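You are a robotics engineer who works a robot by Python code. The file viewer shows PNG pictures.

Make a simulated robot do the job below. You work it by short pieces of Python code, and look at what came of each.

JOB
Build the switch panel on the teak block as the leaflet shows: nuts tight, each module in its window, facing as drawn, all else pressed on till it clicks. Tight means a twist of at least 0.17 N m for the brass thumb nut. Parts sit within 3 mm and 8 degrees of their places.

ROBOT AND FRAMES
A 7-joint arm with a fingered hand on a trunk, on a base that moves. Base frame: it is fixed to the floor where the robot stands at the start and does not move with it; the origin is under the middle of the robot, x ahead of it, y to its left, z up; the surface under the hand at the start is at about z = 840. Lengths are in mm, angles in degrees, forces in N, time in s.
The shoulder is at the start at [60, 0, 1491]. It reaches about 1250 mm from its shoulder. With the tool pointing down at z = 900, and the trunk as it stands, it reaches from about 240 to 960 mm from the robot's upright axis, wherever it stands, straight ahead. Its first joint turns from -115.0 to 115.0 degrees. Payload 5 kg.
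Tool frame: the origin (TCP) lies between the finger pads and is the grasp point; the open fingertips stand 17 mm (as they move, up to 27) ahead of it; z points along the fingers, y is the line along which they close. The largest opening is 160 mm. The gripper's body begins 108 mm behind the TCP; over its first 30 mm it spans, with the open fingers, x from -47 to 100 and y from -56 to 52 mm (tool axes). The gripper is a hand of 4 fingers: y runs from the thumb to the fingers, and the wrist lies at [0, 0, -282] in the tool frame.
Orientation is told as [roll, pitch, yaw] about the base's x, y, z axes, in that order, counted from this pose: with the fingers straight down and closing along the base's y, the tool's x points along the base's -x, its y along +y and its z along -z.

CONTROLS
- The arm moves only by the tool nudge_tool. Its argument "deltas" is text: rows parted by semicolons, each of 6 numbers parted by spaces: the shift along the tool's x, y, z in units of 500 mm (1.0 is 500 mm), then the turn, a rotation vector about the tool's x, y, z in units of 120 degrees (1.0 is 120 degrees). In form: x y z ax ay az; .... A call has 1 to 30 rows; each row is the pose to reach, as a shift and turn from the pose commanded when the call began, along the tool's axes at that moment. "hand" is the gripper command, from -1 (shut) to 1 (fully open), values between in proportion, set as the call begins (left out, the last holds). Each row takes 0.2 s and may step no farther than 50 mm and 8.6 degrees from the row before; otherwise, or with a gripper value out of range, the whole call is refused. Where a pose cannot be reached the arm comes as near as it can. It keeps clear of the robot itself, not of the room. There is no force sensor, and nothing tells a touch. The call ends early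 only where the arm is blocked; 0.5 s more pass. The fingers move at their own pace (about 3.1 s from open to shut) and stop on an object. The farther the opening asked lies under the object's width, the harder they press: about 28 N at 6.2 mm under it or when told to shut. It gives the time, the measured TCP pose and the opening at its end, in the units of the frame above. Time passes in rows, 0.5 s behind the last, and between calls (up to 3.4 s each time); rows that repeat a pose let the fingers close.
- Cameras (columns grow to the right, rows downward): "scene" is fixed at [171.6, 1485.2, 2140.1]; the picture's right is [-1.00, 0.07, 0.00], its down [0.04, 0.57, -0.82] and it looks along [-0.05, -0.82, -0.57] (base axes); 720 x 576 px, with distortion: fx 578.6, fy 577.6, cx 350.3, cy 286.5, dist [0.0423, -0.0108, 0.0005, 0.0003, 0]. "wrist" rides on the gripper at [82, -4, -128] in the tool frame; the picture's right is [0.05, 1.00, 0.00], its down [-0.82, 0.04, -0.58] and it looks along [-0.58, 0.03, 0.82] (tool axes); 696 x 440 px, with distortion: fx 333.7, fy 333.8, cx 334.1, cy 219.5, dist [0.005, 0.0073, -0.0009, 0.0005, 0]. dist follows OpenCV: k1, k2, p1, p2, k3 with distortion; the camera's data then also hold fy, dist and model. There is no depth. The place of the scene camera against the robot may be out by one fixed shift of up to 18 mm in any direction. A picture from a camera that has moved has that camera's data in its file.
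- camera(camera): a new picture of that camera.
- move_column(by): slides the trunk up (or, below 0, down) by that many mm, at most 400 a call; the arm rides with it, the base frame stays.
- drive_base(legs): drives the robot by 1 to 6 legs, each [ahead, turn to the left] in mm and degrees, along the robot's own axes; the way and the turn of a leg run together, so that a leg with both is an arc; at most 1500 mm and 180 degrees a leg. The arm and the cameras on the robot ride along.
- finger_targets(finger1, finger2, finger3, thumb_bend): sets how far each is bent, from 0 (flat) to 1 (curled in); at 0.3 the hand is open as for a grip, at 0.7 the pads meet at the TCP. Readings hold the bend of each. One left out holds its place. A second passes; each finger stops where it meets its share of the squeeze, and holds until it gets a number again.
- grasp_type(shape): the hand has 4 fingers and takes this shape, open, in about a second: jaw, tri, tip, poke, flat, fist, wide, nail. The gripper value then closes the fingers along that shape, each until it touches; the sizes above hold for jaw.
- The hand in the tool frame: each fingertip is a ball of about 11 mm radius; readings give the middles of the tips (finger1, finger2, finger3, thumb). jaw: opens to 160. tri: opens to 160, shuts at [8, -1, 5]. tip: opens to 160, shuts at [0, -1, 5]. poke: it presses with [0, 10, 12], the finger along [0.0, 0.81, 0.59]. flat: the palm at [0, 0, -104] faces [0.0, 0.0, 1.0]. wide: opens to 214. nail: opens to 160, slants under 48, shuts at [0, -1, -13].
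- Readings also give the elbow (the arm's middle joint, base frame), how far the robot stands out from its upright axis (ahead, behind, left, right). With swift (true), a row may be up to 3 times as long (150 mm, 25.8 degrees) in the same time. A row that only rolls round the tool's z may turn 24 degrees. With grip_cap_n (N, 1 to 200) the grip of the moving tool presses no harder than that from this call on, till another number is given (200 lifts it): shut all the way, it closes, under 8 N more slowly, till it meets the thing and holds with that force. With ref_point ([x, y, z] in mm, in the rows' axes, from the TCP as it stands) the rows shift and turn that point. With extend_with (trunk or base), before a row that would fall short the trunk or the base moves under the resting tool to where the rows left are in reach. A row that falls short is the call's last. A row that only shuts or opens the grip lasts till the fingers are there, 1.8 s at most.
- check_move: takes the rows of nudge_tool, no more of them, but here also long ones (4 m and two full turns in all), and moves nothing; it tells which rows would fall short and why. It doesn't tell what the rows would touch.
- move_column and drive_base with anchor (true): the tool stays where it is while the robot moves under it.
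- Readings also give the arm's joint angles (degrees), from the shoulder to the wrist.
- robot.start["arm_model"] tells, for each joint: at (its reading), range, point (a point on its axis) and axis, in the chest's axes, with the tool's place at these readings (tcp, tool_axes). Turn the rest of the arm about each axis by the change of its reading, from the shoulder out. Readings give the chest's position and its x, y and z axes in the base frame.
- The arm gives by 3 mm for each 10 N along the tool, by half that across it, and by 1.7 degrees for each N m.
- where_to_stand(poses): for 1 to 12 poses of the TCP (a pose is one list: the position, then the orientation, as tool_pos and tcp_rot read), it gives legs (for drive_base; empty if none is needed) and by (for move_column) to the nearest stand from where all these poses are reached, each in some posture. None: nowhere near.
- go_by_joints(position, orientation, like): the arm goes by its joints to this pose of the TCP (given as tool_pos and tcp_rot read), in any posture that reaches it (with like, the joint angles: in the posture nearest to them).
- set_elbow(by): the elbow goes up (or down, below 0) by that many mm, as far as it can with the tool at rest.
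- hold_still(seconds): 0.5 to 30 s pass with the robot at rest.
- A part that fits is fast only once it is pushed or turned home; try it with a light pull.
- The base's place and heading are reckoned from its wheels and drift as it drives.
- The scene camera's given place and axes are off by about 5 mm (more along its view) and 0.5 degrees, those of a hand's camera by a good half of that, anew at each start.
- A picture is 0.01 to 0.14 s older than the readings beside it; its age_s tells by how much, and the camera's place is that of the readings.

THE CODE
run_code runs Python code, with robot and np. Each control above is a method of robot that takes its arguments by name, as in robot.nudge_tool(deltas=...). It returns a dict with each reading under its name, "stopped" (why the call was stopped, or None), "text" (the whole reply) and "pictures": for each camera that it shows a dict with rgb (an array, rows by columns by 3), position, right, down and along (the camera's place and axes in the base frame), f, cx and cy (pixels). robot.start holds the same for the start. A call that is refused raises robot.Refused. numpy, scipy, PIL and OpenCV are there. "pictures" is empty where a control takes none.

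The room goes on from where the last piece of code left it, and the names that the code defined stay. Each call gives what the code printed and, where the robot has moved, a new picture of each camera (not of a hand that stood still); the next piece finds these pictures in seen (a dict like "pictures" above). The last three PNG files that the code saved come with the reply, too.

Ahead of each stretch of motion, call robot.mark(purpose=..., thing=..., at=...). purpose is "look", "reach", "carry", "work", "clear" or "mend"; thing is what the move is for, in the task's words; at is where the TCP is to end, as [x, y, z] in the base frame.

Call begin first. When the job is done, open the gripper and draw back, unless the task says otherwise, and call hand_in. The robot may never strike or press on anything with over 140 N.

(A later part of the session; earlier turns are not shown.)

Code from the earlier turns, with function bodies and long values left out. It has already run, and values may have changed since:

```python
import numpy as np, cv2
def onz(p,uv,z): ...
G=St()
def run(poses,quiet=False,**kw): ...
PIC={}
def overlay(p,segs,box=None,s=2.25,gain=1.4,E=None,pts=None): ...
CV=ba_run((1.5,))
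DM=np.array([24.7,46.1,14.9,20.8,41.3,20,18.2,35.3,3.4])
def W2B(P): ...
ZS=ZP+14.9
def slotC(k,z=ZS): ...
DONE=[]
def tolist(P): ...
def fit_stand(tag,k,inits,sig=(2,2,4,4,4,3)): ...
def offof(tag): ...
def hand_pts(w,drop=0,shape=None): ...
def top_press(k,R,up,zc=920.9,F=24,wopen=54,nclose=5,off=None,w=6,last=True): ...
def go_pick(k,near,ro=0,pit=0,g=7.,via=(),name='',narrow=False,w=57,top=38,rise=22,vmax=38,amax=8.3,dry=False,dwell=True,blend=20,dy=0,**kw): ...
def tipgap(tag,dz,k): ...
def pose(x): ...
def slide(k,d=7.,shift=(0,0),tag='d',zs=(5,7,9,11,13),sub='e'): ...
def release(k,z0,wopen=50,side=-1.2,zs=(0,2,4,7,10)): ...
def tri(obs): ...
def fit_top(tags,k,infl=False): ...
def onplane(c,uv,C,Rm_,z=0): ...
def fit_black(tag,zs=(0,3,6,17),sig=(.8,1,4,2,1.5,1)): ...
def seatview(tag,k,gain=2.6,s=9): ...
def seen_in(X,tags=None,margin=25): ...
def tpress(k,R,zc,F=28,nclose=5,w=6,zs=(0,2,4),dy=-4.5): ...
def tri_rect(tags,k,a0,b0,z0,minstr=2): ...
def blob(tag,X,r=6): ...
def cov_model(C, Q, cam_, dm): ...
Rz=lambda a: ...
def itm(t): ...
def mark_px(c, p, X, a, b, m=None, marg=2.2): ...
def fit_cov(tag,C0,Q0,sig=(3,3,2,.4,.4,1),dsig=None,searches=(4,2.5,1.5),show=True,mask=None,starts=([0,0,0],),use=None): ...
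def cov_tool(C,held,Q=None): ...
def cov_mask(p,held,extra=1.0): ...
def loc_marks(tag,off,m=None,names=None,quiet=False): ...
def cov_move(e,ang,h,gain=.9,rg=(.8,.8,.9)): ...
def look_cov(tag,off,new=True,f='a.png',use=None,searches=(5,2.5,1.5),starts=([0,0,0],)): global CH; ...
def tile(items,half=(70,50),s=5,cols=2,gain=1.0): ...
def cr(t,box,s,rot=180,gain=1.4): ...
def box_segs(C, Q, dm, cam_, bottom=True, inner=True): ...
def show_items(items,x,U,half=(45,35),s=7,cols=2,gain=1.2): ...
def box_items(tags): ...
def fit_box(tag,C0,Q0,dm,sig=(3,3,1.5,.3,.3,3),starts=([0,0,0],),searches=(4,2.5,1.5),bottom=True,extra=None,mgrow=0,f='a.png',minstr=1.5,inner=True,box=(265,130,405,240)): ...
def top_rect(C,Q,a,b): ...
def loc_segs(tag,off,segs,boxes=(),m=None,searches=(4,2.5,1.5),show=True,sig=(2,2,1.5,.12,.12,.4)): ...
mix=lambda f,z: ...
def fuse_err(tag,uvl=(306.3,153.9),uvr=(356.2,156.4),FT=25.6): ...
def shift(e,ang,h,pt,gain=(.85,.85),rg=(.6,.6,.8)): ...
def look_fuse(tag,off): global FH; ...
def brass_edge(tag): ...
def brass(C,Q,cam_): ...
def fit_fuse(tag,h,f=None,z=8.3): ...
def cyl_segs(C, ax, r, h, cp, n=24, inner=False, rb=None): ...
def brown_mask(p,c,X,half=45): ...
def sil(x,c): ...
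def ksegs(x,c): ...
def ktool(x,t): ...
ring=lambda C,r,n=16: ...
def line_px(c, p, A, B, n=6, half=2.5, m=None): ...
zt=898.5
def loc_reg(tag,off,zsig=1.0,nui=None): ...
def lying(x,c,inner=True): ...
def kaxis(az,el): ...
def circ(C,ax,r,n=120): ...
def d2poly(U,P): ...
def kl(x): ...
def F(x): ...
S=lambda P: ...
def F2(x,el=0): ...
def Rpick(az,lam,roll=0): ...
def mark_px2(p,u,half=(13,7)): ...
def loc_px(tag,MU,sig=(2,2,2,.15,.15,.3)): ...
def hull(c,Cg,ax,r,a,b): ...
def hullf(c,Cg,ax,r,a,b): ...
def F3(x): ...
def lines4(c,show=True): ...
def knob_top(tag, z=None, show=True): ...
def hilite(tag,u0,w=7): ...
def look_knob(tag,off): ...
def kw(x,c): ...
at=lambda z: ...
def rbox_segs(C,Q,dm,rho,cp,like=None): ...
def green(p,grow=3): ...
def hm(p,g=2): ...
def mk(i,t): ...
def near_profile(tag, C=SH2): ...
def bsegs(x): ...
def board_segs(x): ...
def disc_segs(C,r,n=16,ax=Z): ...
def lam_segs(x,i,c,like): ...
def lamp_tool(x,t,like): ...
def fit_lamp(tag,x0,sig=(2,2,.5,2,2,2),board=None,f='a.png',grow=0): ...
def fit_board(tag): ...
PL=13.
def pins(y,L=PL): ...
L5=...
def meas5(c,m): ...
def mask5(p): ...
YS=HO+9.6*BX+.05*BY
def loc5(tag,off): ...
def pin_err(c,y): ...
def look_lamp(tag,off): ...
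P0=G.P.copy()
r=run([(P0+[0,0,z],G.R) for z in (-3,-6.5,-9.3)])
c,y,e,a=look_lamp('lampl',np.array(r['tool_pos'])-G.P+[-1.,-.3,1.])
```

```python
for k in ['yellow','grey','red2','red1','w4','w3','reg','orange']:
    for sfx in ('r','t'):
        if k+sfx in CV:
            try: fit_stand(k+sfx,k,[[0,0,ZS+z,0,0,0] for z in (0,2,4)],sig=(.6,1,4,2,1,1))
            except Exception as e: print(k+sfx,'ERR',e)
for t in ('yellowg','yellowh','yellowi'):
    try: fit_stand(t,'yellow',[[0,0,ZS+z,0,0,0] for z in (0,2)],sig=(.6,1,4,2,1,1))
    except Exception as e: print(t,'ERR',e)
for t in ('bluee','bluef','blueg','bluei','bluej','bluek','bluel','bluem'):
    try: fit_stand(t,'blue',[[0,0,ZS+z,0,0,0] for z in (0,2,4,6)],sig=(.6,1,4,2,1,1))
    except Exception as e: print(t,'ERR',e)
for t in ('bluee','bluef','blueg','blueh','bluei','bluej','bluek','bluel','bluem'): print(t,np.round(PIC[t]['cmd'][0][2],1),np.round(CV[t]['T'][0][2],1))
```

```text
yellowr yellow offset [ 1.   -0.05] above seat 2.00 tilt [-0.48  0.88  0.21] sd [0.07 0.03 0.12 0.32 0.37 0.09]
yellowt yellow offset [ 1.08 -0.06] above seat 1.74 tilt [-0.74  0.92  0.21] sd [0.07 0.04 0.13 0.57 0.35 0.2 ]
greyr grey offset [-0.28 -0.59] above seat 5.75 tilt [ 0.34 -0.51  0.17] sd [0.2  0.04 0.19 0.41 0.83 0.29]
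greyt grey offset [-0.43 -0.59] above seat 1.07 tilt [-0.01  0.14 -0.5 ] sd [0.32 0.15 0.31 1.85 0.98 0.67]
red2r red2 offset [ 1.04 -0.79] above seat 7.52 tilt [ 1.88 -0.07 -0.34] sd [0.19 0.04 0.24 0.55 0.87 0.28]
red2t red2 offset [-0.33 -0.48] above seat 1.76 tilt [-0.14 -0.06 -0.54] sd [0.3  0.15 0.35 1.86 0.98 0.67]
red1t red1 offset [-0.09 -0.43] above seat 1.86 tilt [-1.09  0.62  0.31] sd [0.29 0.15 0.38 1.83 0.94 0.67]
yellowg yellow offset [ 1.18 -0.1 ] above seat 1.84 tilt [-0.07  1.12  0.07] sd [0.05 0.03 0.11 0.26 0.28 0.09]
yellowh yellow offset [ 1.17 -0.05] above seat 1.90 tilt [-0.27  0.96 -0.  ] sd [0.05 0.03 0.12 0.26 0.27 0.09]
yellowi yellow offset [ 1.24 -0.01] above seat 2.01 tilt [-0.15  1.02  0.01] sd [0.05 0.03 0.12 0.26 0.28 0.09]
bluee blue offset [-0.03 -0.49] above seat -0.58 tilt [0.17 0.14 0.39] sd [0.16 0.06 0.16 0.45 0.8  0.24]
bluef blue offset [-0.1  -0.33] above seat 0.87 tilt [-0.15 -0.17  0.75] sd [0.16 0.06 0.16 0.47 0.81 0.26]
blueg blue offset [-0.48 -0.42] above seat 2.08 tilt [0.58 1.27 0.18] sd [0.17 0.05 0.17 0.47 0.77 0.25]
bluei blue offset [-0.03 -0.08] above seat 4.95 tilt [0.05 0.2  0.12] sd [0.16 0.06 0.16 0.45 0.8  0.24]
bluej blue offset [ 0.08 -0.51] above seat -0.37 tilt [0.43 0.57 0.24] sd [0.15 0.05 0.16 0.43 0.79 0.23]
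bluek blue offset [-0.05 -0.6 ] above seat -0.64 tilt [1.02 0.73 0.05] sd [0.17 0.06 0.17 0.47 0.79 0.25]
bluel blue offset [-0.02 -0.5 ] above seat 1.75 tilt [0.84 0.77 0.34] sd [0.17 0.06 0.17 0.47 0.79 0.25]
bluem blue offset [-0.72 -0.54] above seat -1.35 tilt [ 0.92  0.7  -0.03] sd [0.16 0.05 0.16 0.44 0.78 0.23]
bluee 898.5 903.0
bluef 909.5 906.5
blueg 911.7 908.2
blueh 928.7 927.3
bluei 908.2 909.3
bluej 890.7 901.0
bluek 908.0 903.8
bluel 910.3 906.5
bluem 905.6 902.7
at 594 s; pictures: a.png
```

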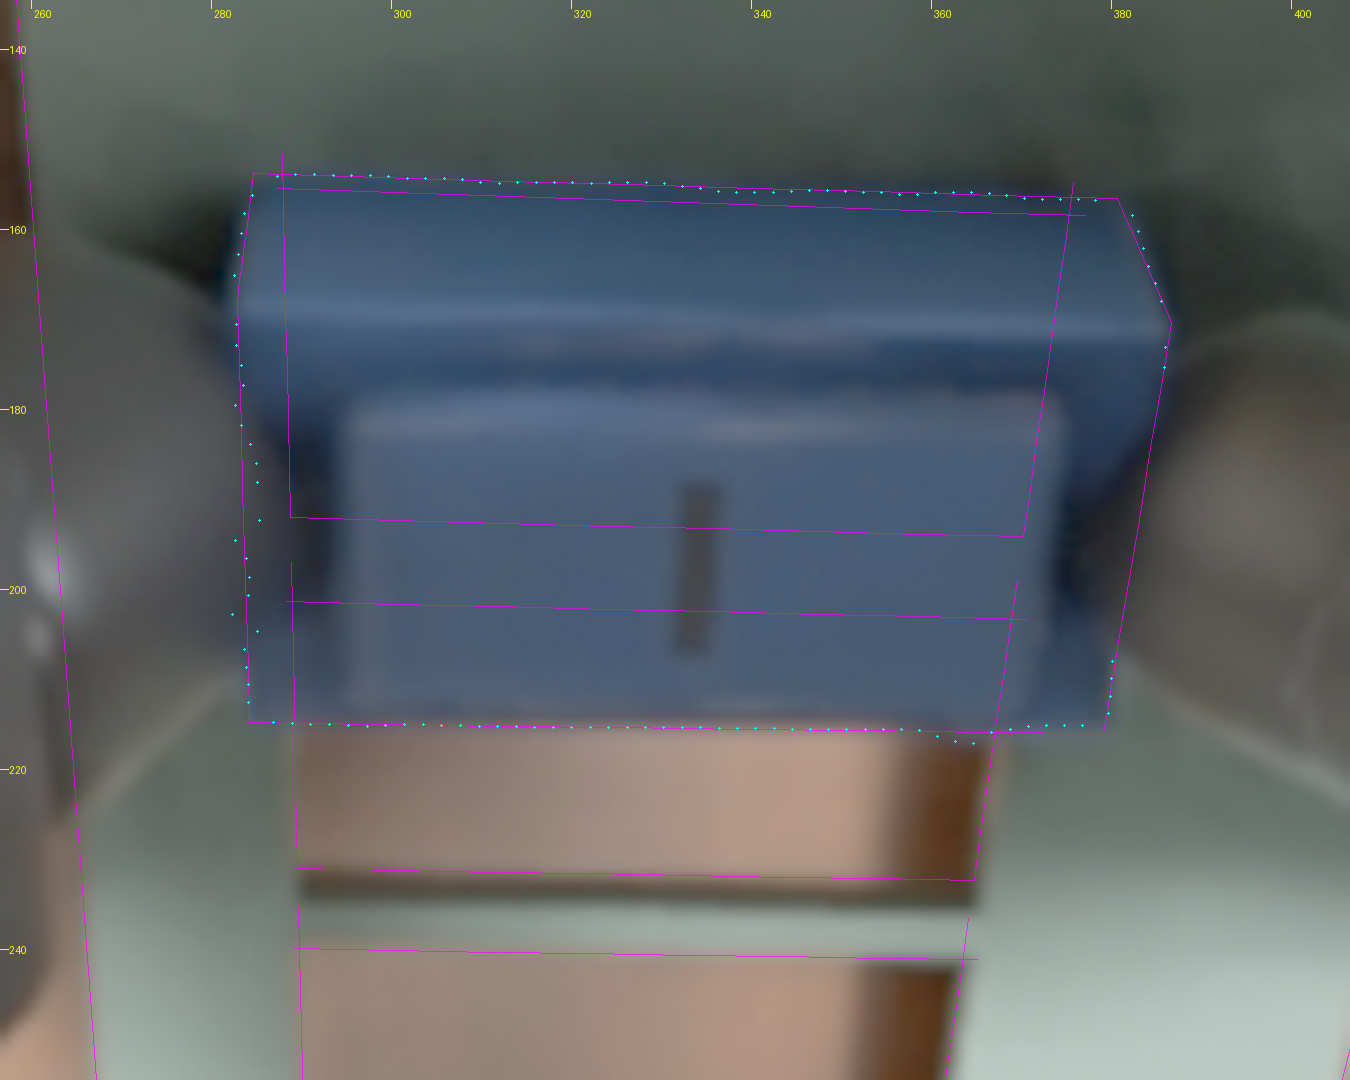

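```python
print(DONE)
import re
for k in DONE:
    tg=[t for t in PIC if re.fullmatch(k+'[a-z]',t) and t in CV and 'T' in CV[t]]
    row=[]
    for t in tg:
        P=W2B(CV[t]['T'][0])
        if np.linalg.norm(P[:2]-W2B(slotC(k))[:2])<12: row.append('%s z%.1f o%.1f'%(t[len(k):],P[2],offof(t)[2]))
    print(k,'|',' | '.join(row))
```

```text
['w1', 'w2', 'orange', 'w3', 'blue', 'w4', 'reg', 'red1', 'pin3', 'black', 'grey', 'red2', 'yellow']
w1 | c z920.9 o-1.6 | d z918.4 o-1.8 | e z915.0 o-0.7 | f z908.5 o0.8 | g z937.2 o-0.8 | h z920.3 o2.4 | i z919.9 o8.0 | j z903.2 o-0.9 | k z904.4 o-4.2
w2 | b z929.4 o-0.0 | c z924.3 o-0.9 | d z920.3 o-0.5 | e z903.0 o4.8 | f z905.2 o-3.5
orange | b z928.1 o-1.3 | c z924.8 o-1.8 | d z920.3 o-1.8 | e z902.8 o3.5 | f z905.6 o-4.2
w3 | b z927.7 o-1.6 | c z926.9 o-1.0 | d z923.0 o-0.4 | e z903.6 o4.5 | f z906.5 o-3.6
blue | b z927.3 o-2.1 | c z927.2 o-0.7 | d z922.0 o-0.1 | e z903.0 o4.5 | f z906.5 o-3.0 | g z908.2 o-3.5 | h z927.3 o-1.4 | i z909.3 o1.1 | j z901.0 o10.3 | k z903.8 o-4.2 | l z906.5 o-3.8 | m z902.7 o-2.9
w4 | b z931.0 o1.0 | c z925.7 o1.7 | d z919.6 o1.3 | e z904.1 o0.7
reg | b z944.2 o1.1 | c z926.8 o1.0 | d z922.4 o1.8 | e z905.9 o0.5
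red1 | c z927.3 o0.1 | d z922.5 o0.8 | t z918.5 o6.4
pin3 | b z930.3 o0.5 | c z926.4 o0.6 | d z921.0 o0.5 | e z910.9 o1.0 | t z917.3 o10.7 | u z939.3 o0.6 | v z962.4 o0.4 | f z908.2 o1.9 | g z905.6 o8.2 | h z907.3 o-1.3 | r z925.9 o1.4
black | b z930.0 o2.1 | c z926.9 o2.6 | d z921.6 o3.2 | e z908.2 o4.7 | r z929.0 o2.0 | t z916.3 o10.8 | u z923.3 o1.9 | v z918.0 o15.3
grey | b z928.1 o1.2 | c z926.5 o1.6 | d z922.1 o3.1 | e z908.8 o4.2 | r z928.5 o2.4 | t z915.5 o10.0
red2 | b z928.4 o1.3 | c z926.3 o2.5 | d z919.1 o1.7 | e z909.2 o4.1 | r z932.8 o2.6 | t z919.9 o12.9
yellow | b z929.8 o2.7 | c z926.4 o3.1 | d z920.1 o2.6 | e z907.4 o2.9 | f z906.6 o4.5 | r z927.3 o2.1 | t z917.2 o13.3 | g z909.3 o3.6 | h z908.2 o2.5 | i z910.5 o1.5
at 594 s; pictures: none, as the robot has not moved
```

```python
P0=G.P.copy(); r=run([(P0+[0,0,z],G.R) for z in (-3.5,-7.5,-10.5,-11.2)],grip_cap_n=26); print(r['fingertips'])
G.free=3.6; c,y,e,a=look_lamp('lampm',np.array(r['tool_pos'])-G.P+[-1.,-.3,1.2]); print('TCP',W2B(c['T'][0]),'base bottom above seat',e[2]+PL+.44)
def edge_X(t):
    cc=CV[t]; g=PIC[t]['rgbf'].mean(2)[140:158,322:344].mean(1); k=np.clip(np.gradient(g)-np.gradient(g).max()*.4,0,None); v=140+(k*np.arange(18)).sum()/k.sum()
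    return (W2B(np.ravel(onz(cc,np.array([333,v]),zt)))[0]-62.0)/.43
print({t:round(edge_X(t),2) for t in('lampi','lampj','lampk','lampl','lampm')})
r=run([(P0+[0,0,z],G.R) for z in (-7.5,-3.5,-1.5,-1.)]); print(r['fingertips'])
c,y,e,a=look_lamp('lampn',np.array(r['tool_pos'])-G.P+[-1.,-.3,1.]); print('TCP',W2B(c['T'][0]),'base bottom above seat',e[2]+PL+.44,edge_X('lampn'))
overlay(c,[(A,B) for A,B,i in L5.values()],(260,95,410,235),9,2.2).save('a.png')
```

```text
t=595.2 pos [441.2, -123.0, 918.3] rot [0.1, -0.4, -112.0] w 24.6 err [-0.6  0.7 11.9] aerr [-0.1  0.2 -0.1] stopped None
[[30.3, 94.5, 5.4], [0.2, 20.9, 4.8], [-29.9, 95.3, 3.9], [0.3, -23.8, 3.1]]
lampm true-cmd [-2.87  0.62 12.38] rot [-0.02 -0.02 -0.11] {'a': 6, 'c': 6, 'l': 5, 'L': 6, 'R': 3} True sd [0.13 0.16 0.33]
lampm lamp in tool [-1.52  0.95  2.01  0.07  0.53 -0.68] sd [0.12 0.08 0.22 0.2  0.11 0.43] [0.06, 0.16] [43, 20]
pin tips - holes [  0.52  -0.01 -13.63] turn [ 0.29  0.17 -0.38]
force 29.256124353322626
TCP [ 76.26 -34.62 918.75] base bottom above seat -0.19040320186883036
{'lampi': np.float64(0.0), 'lampj': np.float64(3.88), 'lampk': np.float64(10.77), 'lampl': np.float64(0.22), 'lampm': np.float64(0.22)}
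t=596.4 pos [441.2, -122.0, 918.2] rot [0.1, -0.4, -111.9] w 24.0 err [-0.6  1.7  1.6] aerr [-0.1  0.2  0. ] stopped None
[[30.3, 94.5, 5.4], [0.2, 20.9, 4.8], [-29.9, 95.3, 3.9], [0.5, -23.1, 3.3]]
lampn true-cmd [-2.31  1.13  3.72] rot [ 0.01 -0.06 -0.05] {'a': 6, 'c': 6, 'l': 5, 'L': 6, 'R': 3} True sd [0.13 0.16 0.33]
lampn lamp in tool [-1.52  0.66  3.3   0.75  0.02  0.1 ] sd [0.15 0.08 0.28 0.19 0.17 0.43] [0.05, 0.25] [43, 20]
pin tips - holes [  0.16  -0.38 -13.37] turn [-0.47 -0.39 -1.11]
force 0.4109676210965363
TCP [ 75.59 -34.28 920.3 ] base bottom above seat 0.06841558650450225 -0.7892749069149498
at 596 s; pictures: scene, wrist, a.png
```

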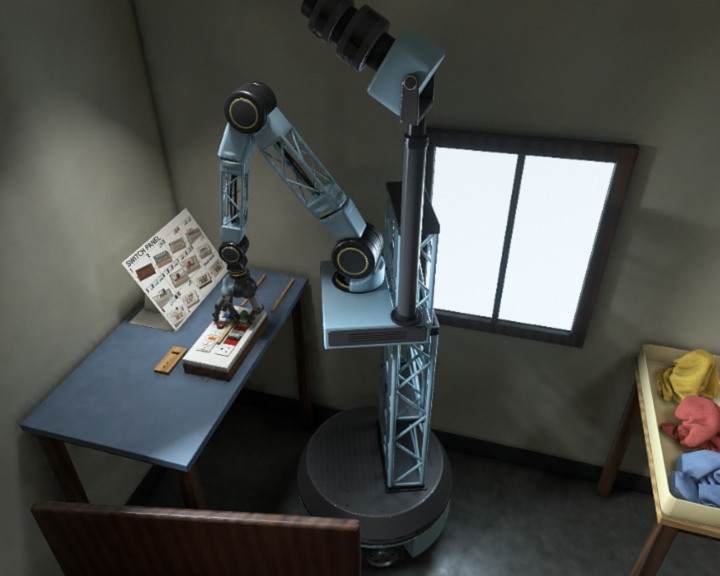

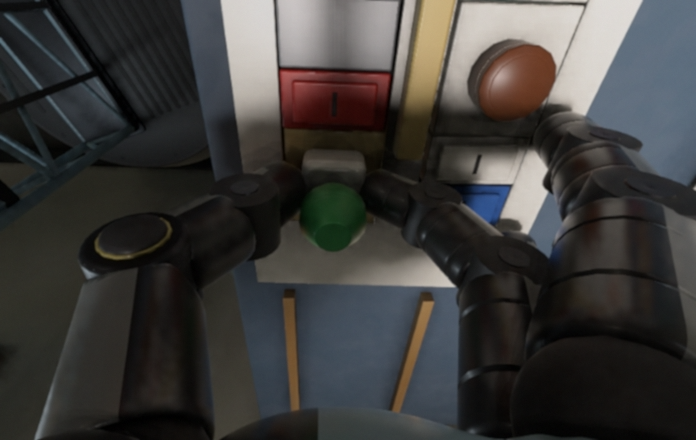

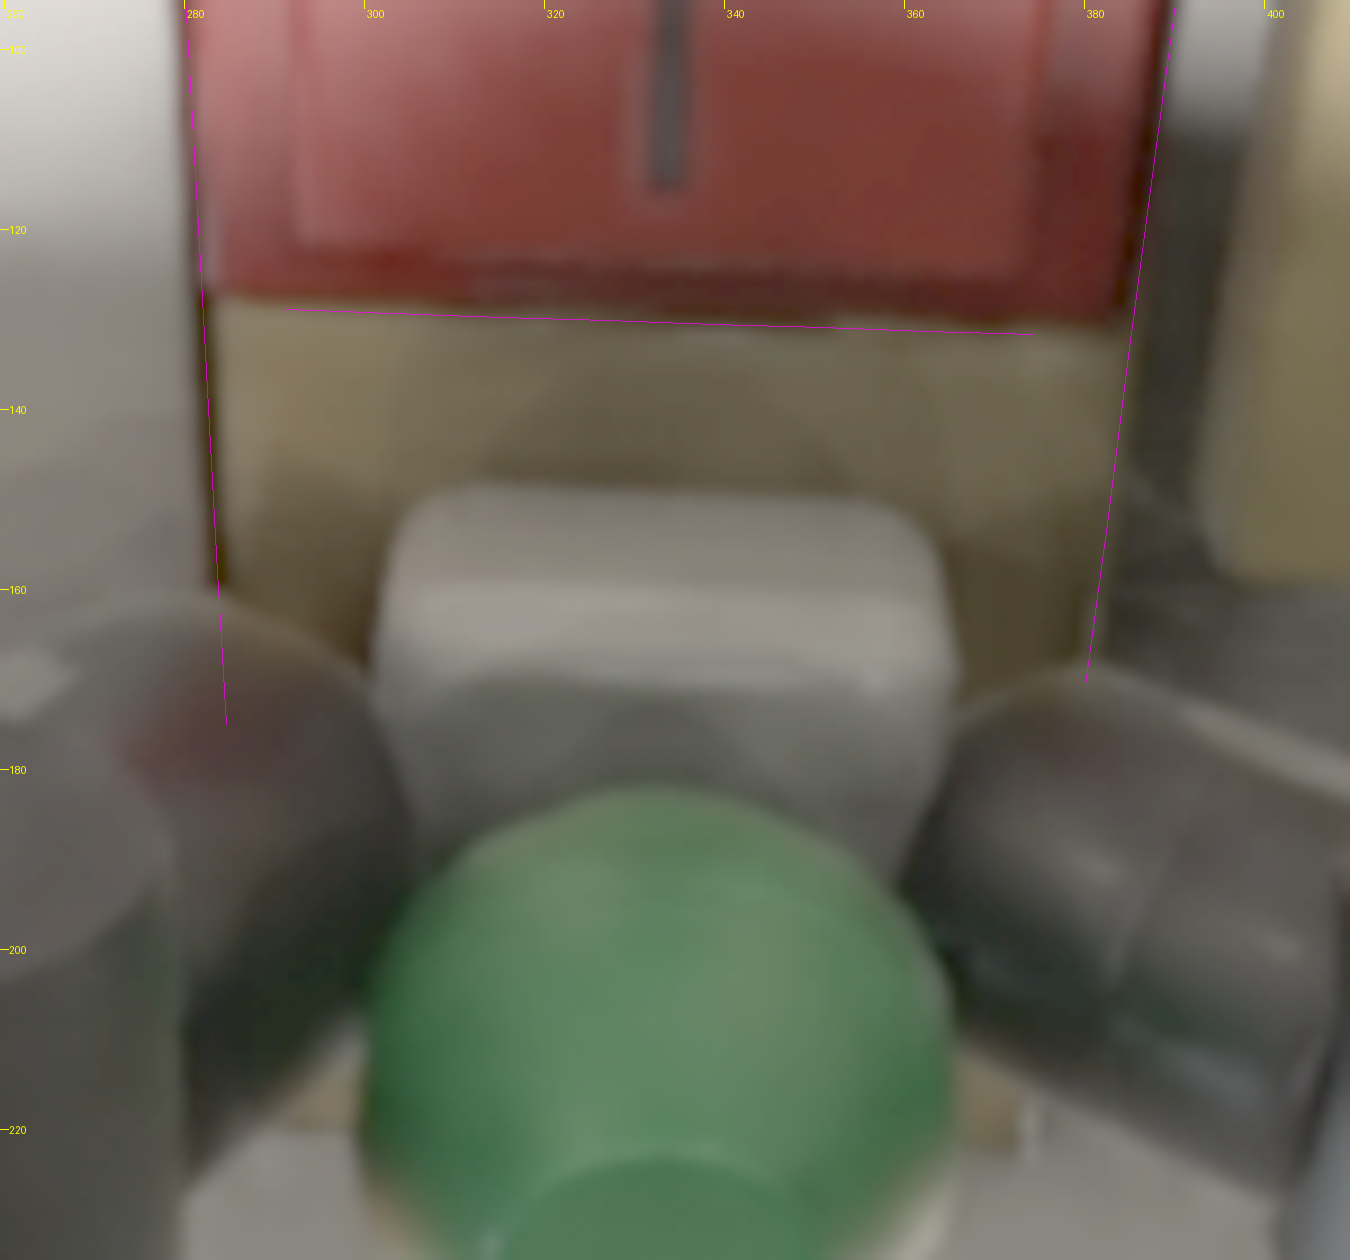

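```python
import inspect
print([a for a in dir(G) if not a.startswith('_')])
print(G.P, np.round(G.R,3))
print(list(PIC.keys())[-15:])
print(edge_X('lampn'))
```

```text
['E', 'P', 'P0', 'R', 'S', 'cen', 'cost', 'dyaw', 'err', 'exp', 'free', 'g', 'hs', 'idle', 'last', 'log', 'med', 'off', 'sd', 'shape', 'x_black', 'x_red2', 'x_yellow', 'yaw']
[ 441.79 -123.72  916.58] [[ 0.37  0.93  0.  ]
 [ 0.93 -0.37 -0.01]
 [-0.    0.   -1.  ]]
['knb10', 'lampa', 'lampb', 'lampc', 'lampd', 'lampe', 'lampf', 'lampg', 'lamph', 'lampi', 'lampj', 'lampk', 'lampl', 'lampm', 'lampn']
-0.7892749069149498
at 596 s; pictures: none, as the robot has not moved
```

```python
robot.mark(purpose="work", thing="lamp and yellow socket (light pull check)", at=[441.8,-123.7,919])
P=G.P+np.array([0,0,2.0])
r=run([(P,G.R)],quiet=True)
print(r['tool_pos'],r['gripper_width'],r['stopped'])
look_lamp('lampo',np.array(r['tool_pos'])-G.P+[-1,-.3,1])
print(edge_X('lampo'))
from PIL import Image
a=np.hstack([np.clip(PIC[t]['rgbf'][90:300,230:450],0,255).astype(np.uint8) for t in ['lampn','lampo']])
Image.fromarray(a).resize((a.shape[1]*3,a.shape[0]*3),Image.LANCZOS).save('/tmp/cmp.png')
```

```text
[440.6, -121.6, 921.0] 23.9 None
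lampo true-cmd [-2.31  1.15  3.6 ] rot [ 0.02 -0.05 -0.07] {'a': 6, 'c': 6, 'l': 5, 'L': 6, 'R': 3} True sd [0.13 0.16 0.33]
lampo lamp in tool [-1.58  0.71  3.52  0.82 -0.06 -0.06] sd [0.15 0.08 0.29 0.17 0.17 0.43] [0.07, 0.27] [43, 20]
pin tips - holes [  0.21  -0.3  -11.71] turn [-0.43 -0.42 -0.92]
force 0.009056940163797064
1.0687935225013334
at 597 s; pictures: scene, wrist, a.png, cmp.png
```

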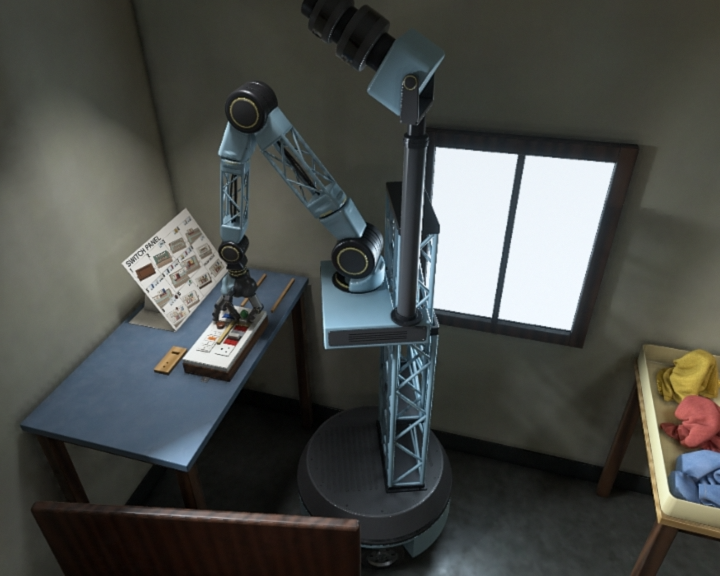

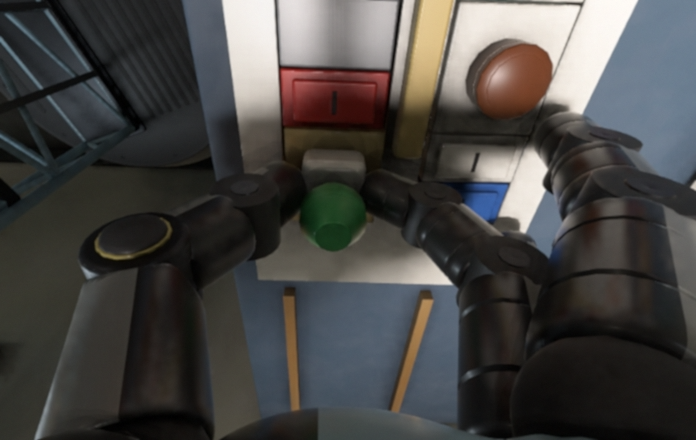

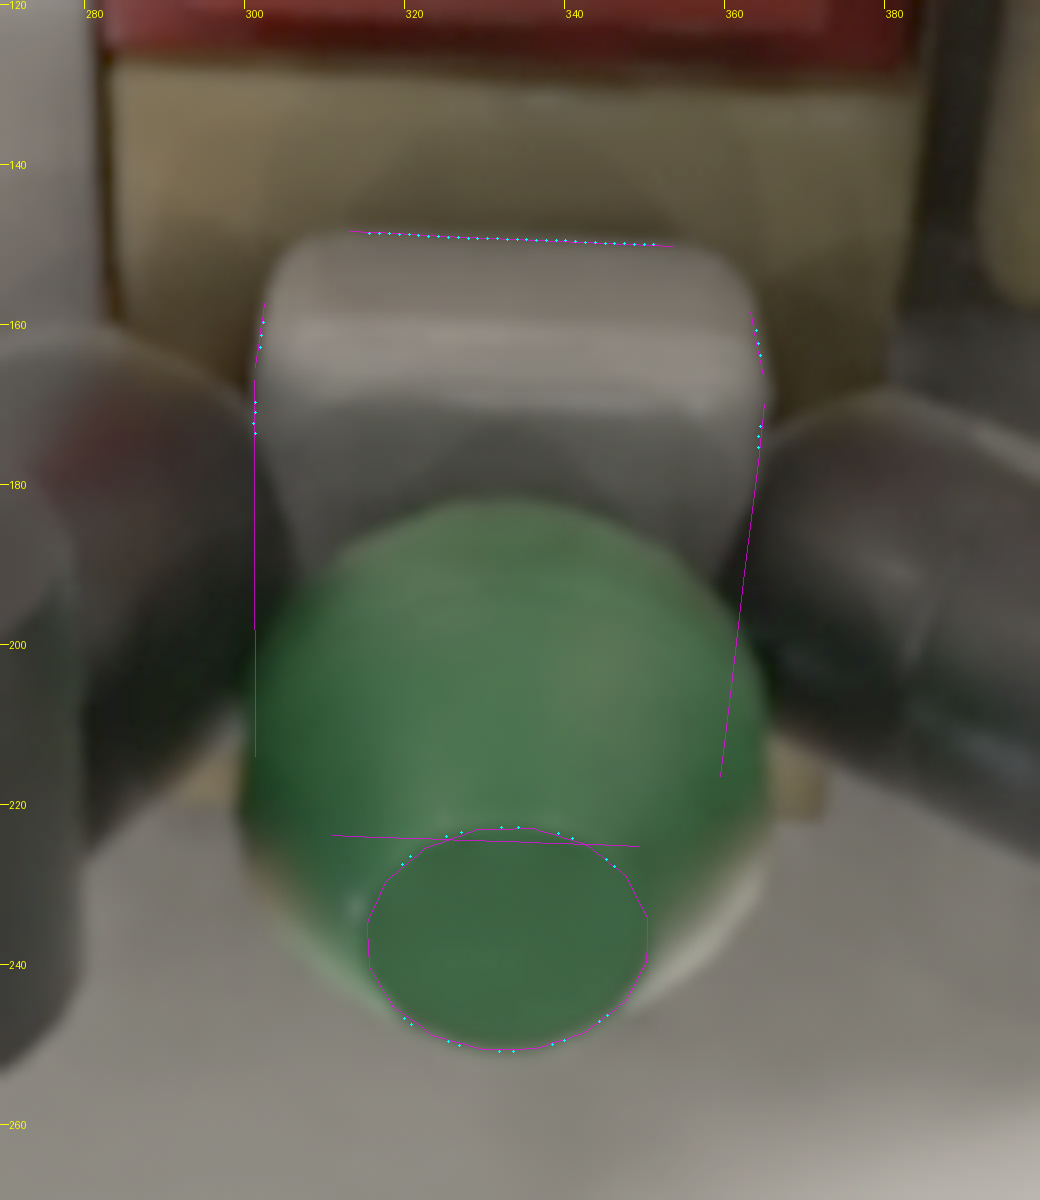

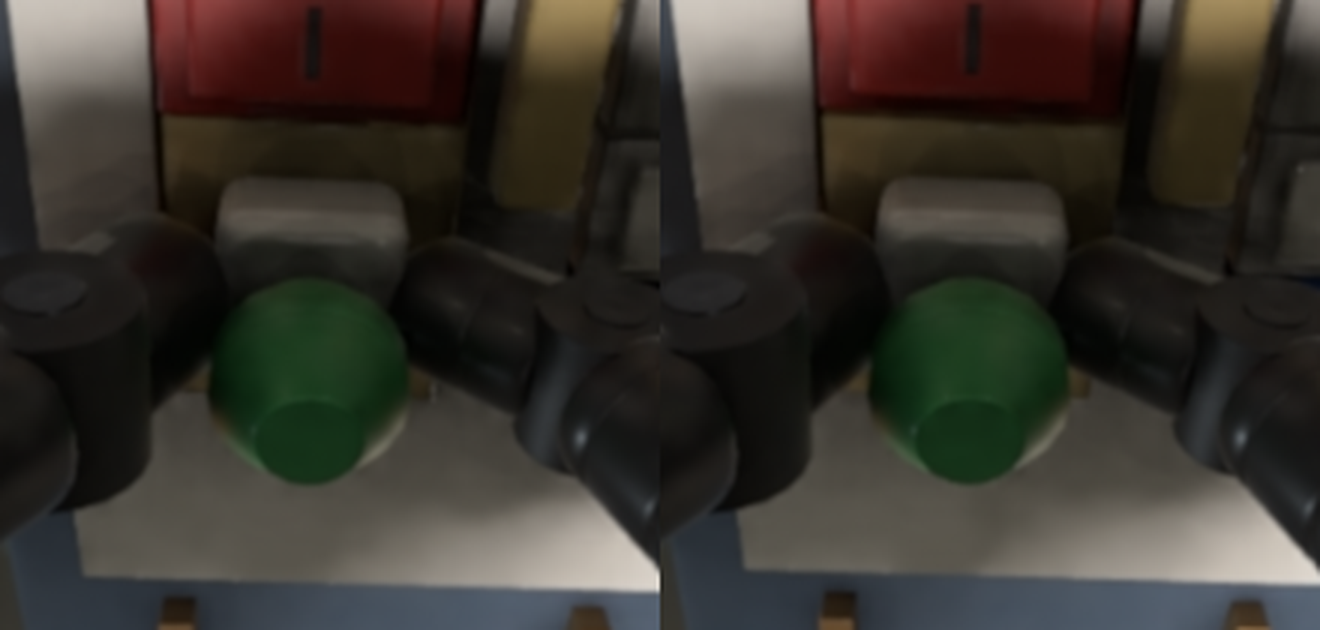

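```python
robot.mark(purpose="mend", thing="yellow socket (lift clear of its window)", at=[441.8,-123.7,943.5])
P0=G.P.copy()
r=run([(P0+np.array([0,0,d]),G.R) for d in (3,8,14,20,24,25)],quiet=True)
print(r['tool_pos'],r['gripper_width'],r['stopped'])
look_lamp('lampp',np.array(r['tool_pos'])-G.P+[-1,-.3,1])
a=np.clip(PIC['lampp']['rgbf'][20:300,200:470],0,255).astype(np.uint8)
Image.fromarray(a).resize((a.shape[1]*4,a.shape[0]*4),Image.LANCZOS).save('/tmp/cmp.png')
```

```text
[440.8, -122.6, 946.0] 23.9 None
lampp true-cmd [-2.82  1.06  4.4 ] rot [-0.02 -0.01 -0.07] {'a': 6, 'c': 6, 'l': 4, 'L': 6, 'R': 5} True sd [0.17 0.19 0.35]
lampp lamp in tool [-1.25  0.81  2.88  0.41  0.31 -0.4 ] sd [0.12 0.08 0.22 0.17 0.12 0.42] [0.05, 0.11] [43, 20]
pin tips - holes [-0.03 -0.45 14.72] turn [-0.08 -0.08 -0.58]
force 2.669454929561425
at 598 s; pictures: scene, wrist, a.png, cmp.png
```

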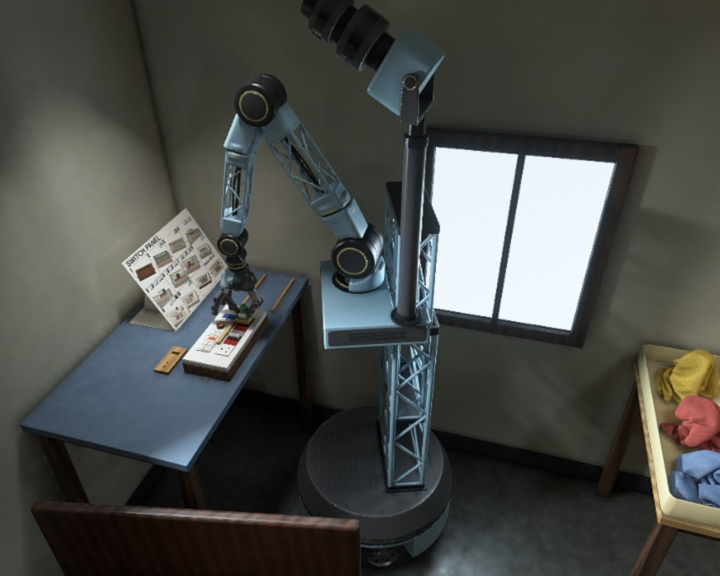

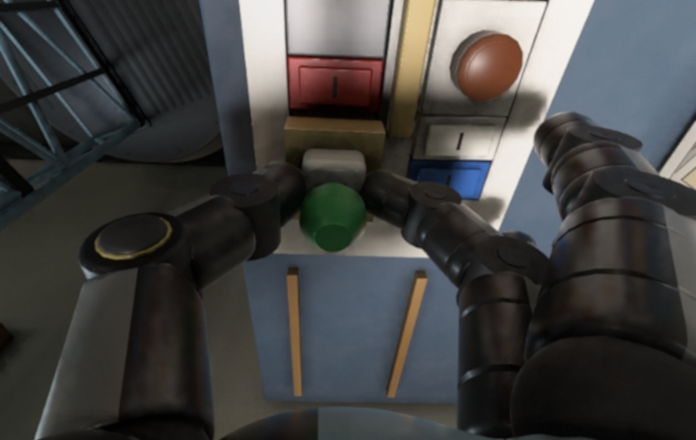

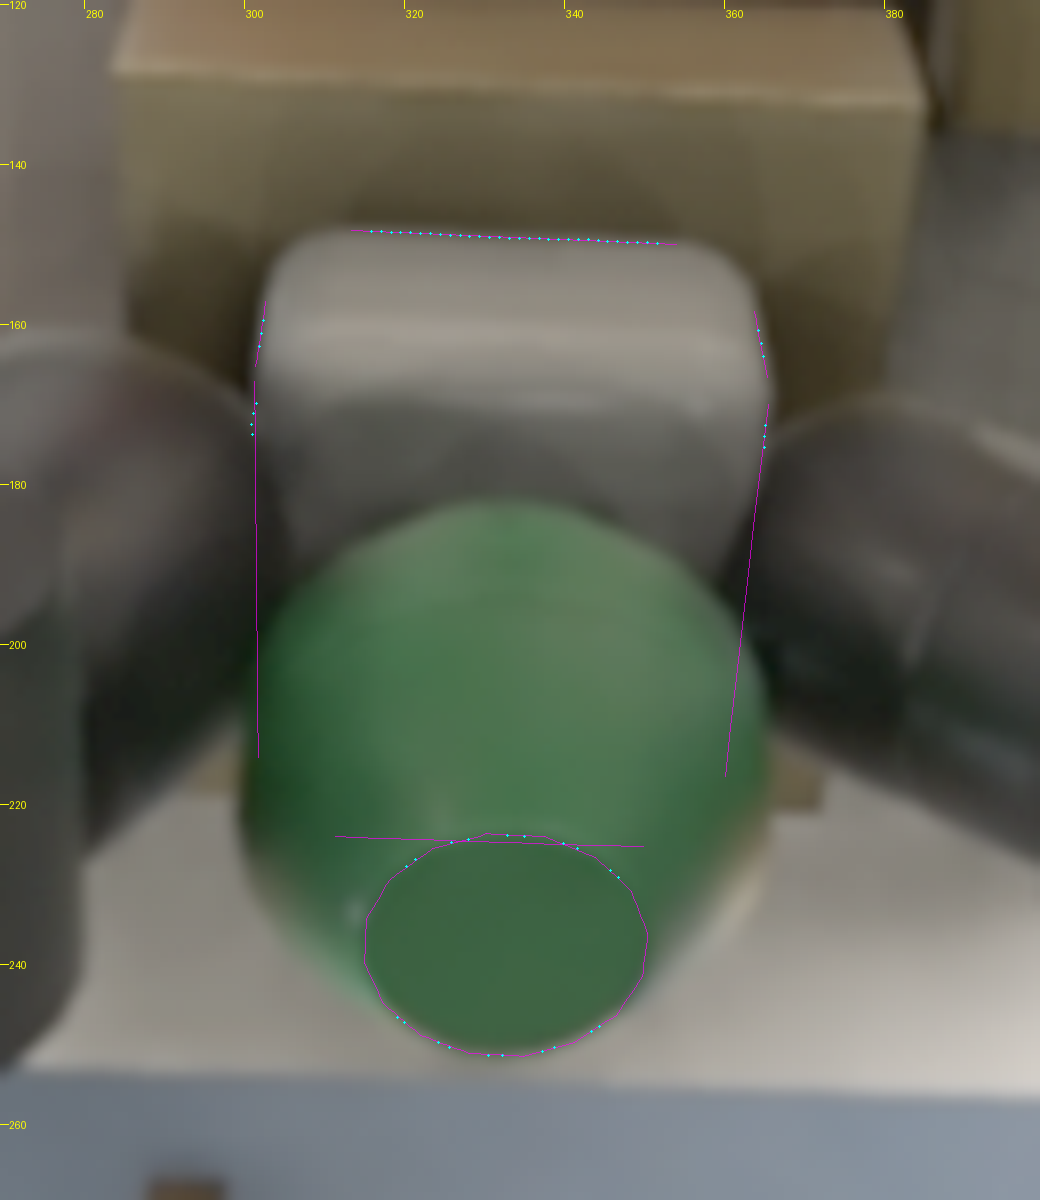

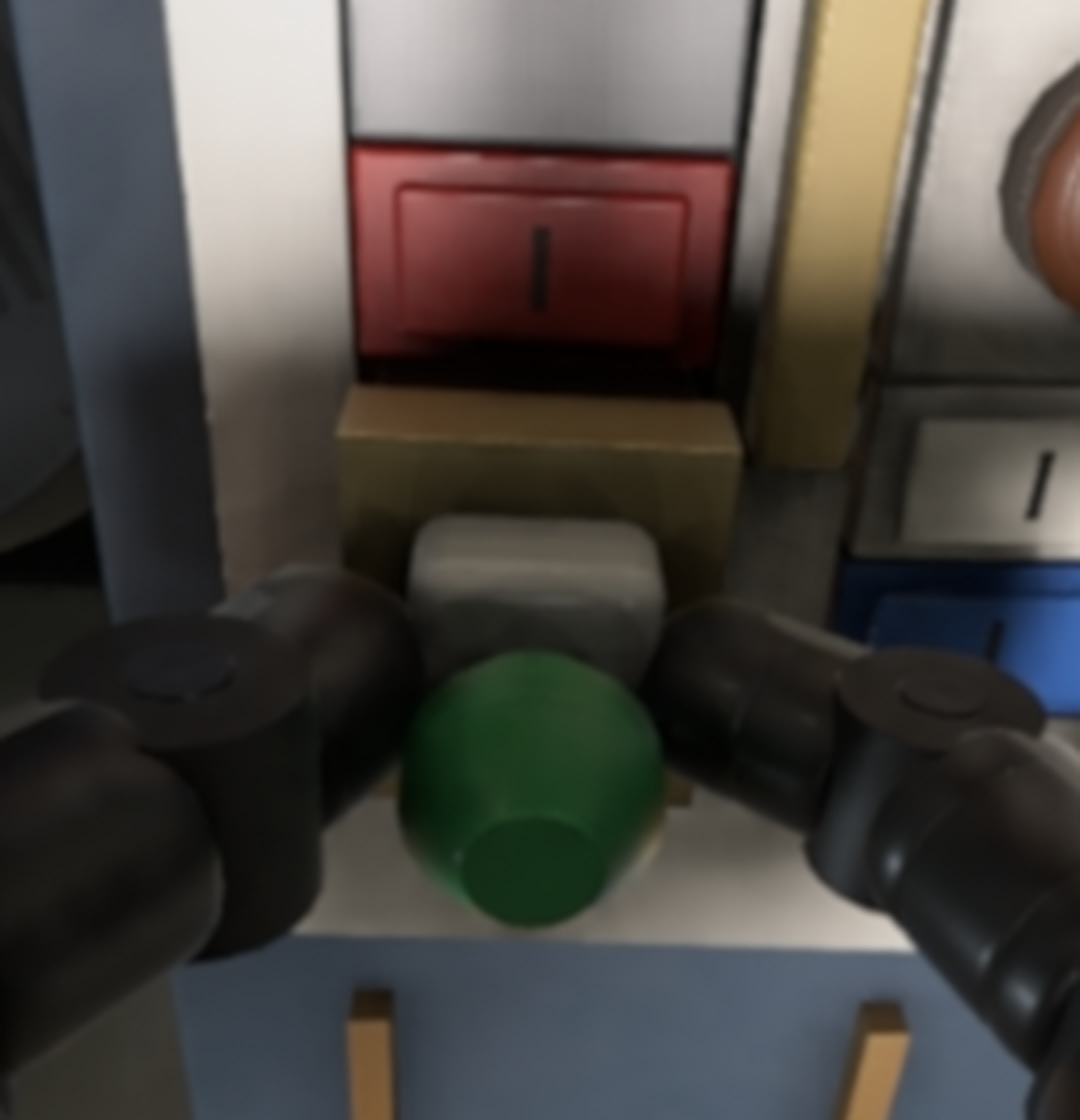

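```python
robot.mark(purpose="mend", thing="yellow socket (back into its window)", at=[441.8,-123.7,931])
P0=G.P.copy()
r=run([(P0+np.array([0,0,-d]),G.R) for d in (2,4.5,7,9.5,11.5)],quiet=True)
print(r['tool_pos'],r['gripper_width'],r['stopped'],G.P)
look_lamp('lampq',np.array(r['tool_pos'])-G.P+[-1,-.3,1])
a=np.clip(PIC['lampq']['rgbf'][20:300,200:470],0,255).astype(np.uint8)
Image.fromarray(a).resize((a.shape[1]*4,a.shape[0]*4),Image.LANCZOS).save('/tmp/cmp.png')
```

```text
[441.5, -122.1, 933.1] 23.9 None [ 441.79 -123.72  932.08]
lampq true-cmd [-1.84  0.73  2.68] rot [-0.   -0.01 -0.01] {'a': 6, 'c': 6, 'l': 4, 'L': 6, 'R': 5} True sd [0.13 0.17 0.32]
lampq lamp in tool [-1.27  0.76  2.92  0.75  0.03 -0.33] sd [0.14 0.08 0.26 0.17 0.15 0.42] [0.07, 0.16] [43, 20]
pin tips - holes [0.04 0.23 1.46] turn [-0.61 -0.3  -0.52]
force -3.059352041257095
at 600 s; pictures: scene, wrist, a.png, cmp.png
```

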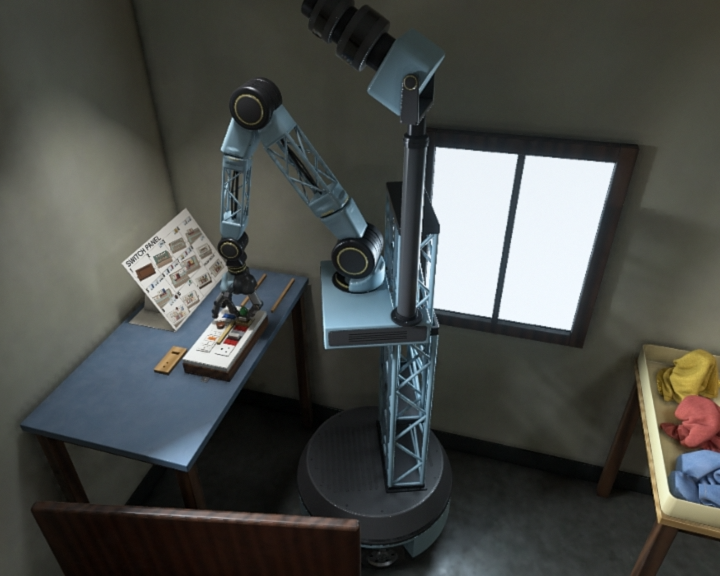

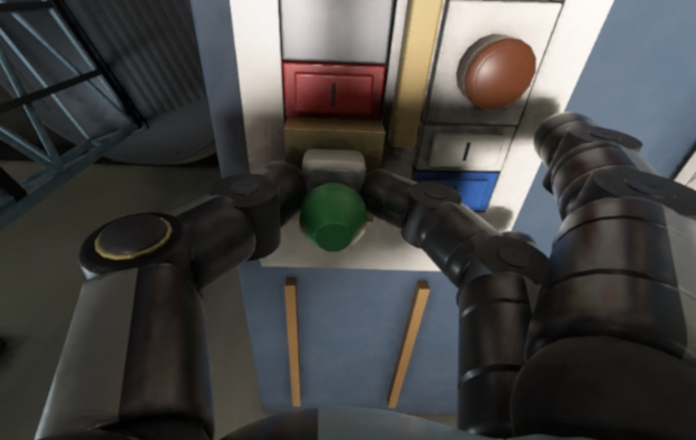

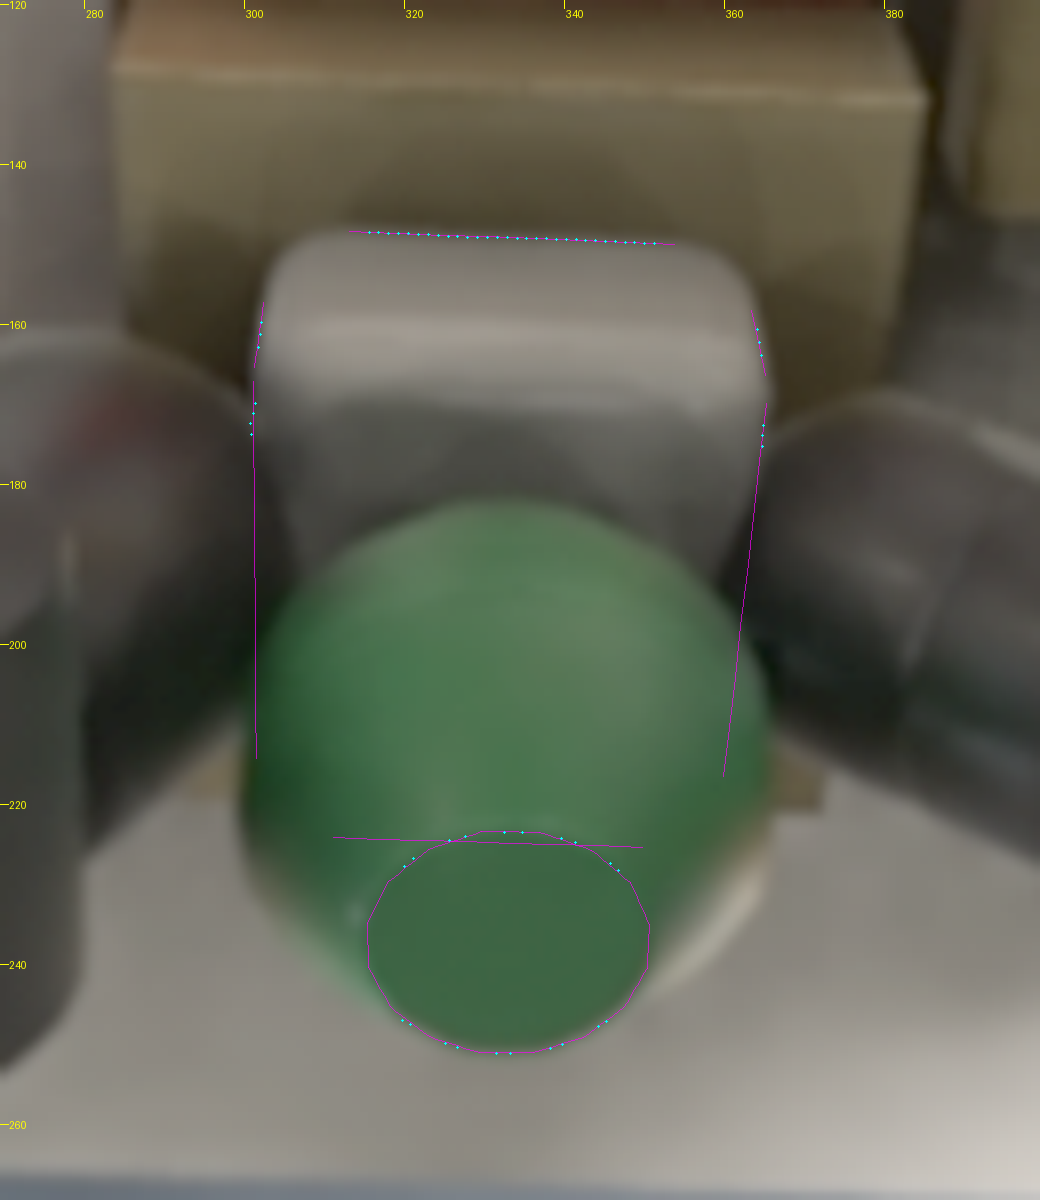

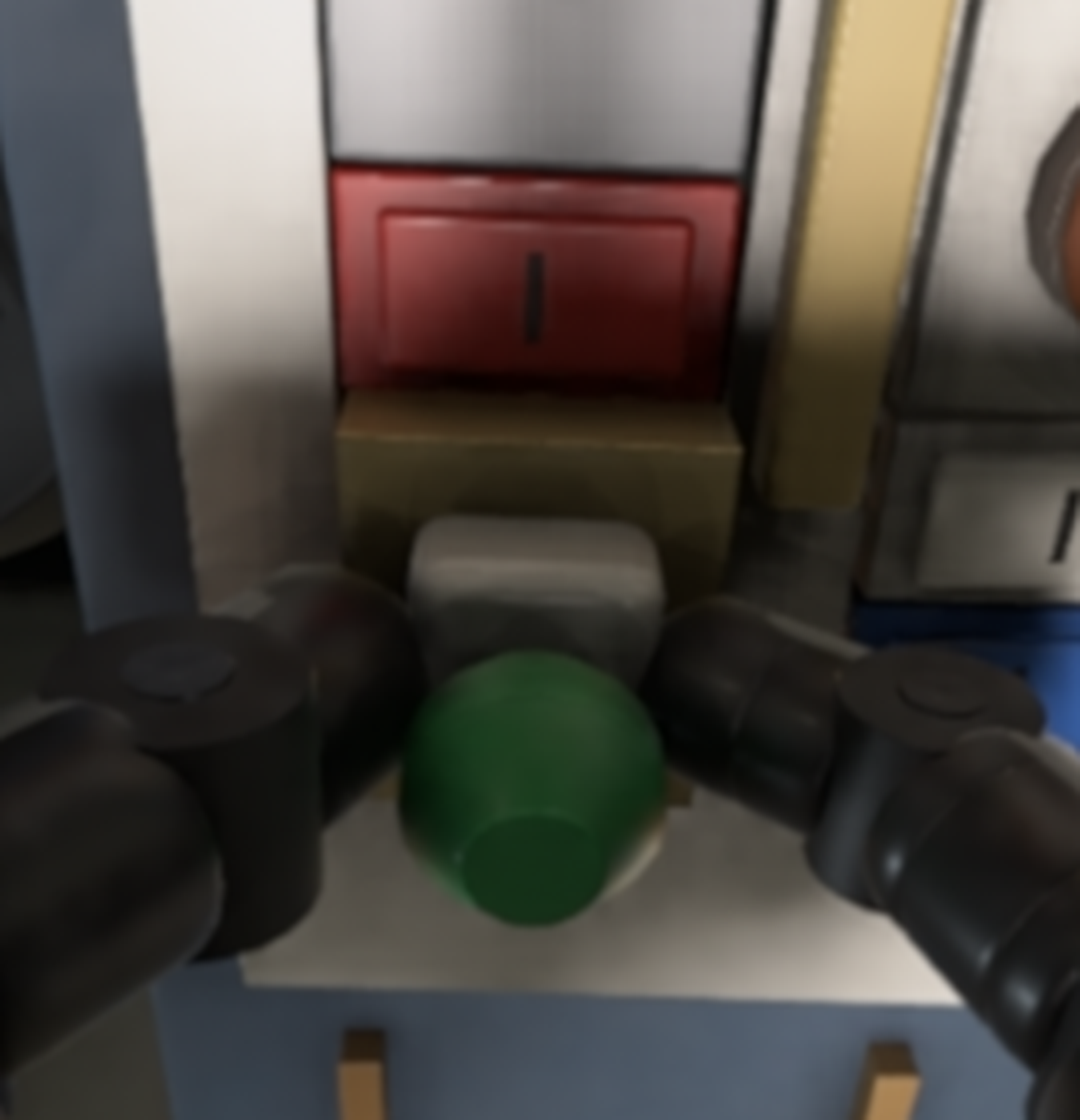

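```python
robot.mark(purpose="mend", thing="yellow socket (press home)", at=[441.8,-123.7,919])
P0=G.P.copy()
r=run([(P0+np.array([0,0,-d]),G.R) for d in (2,4,6,8,10,11.5,13)],quiet=True)
print(r['tool_pos'],r['gripper_width'],r['stopped'],G.P)
look_lamp('lampr',np.array(r['tool_pos'])-G.P+[-1,-.3,1])
print(edge_X('lampr'))
a=np.clip(PIC['lampr']['rgbf'][20:300,200:470],0,255).astype(np.uint8)
Image.fromarray(a).resize((a.shape[1]*4,a.shape[0]*4),Image.LANCZOS).save('/tmp/cmp.png')
```

```text
[441.6, -123.5, 920.5] 23.9 None [ 441.79 -123.72  919.08]
lampr true-cmd [-2.27  0.53  3.55] rot [ 0.01 -0.07 -0.23] {'a': 6, 'c': 6, 'l': 5, 'L': 6, 'R': 3} True sd [0.13 0.16 0.33]
lampr lamp in tool [-1.33  0.79  2.97  0.64  0.18 -0.64] sd [0.12 0.08 0.23 0.18 0.12 0.44] [0.06, 0.1] [42, 20]
pin tips - holes [  0.34   0.09 -10.72] turn [-0.33 -0.09 -0.43]
force -0.1604307535189949
2.575314813380748
at 602 s; pictures: scene, wrist, a.png, cmp.png
```

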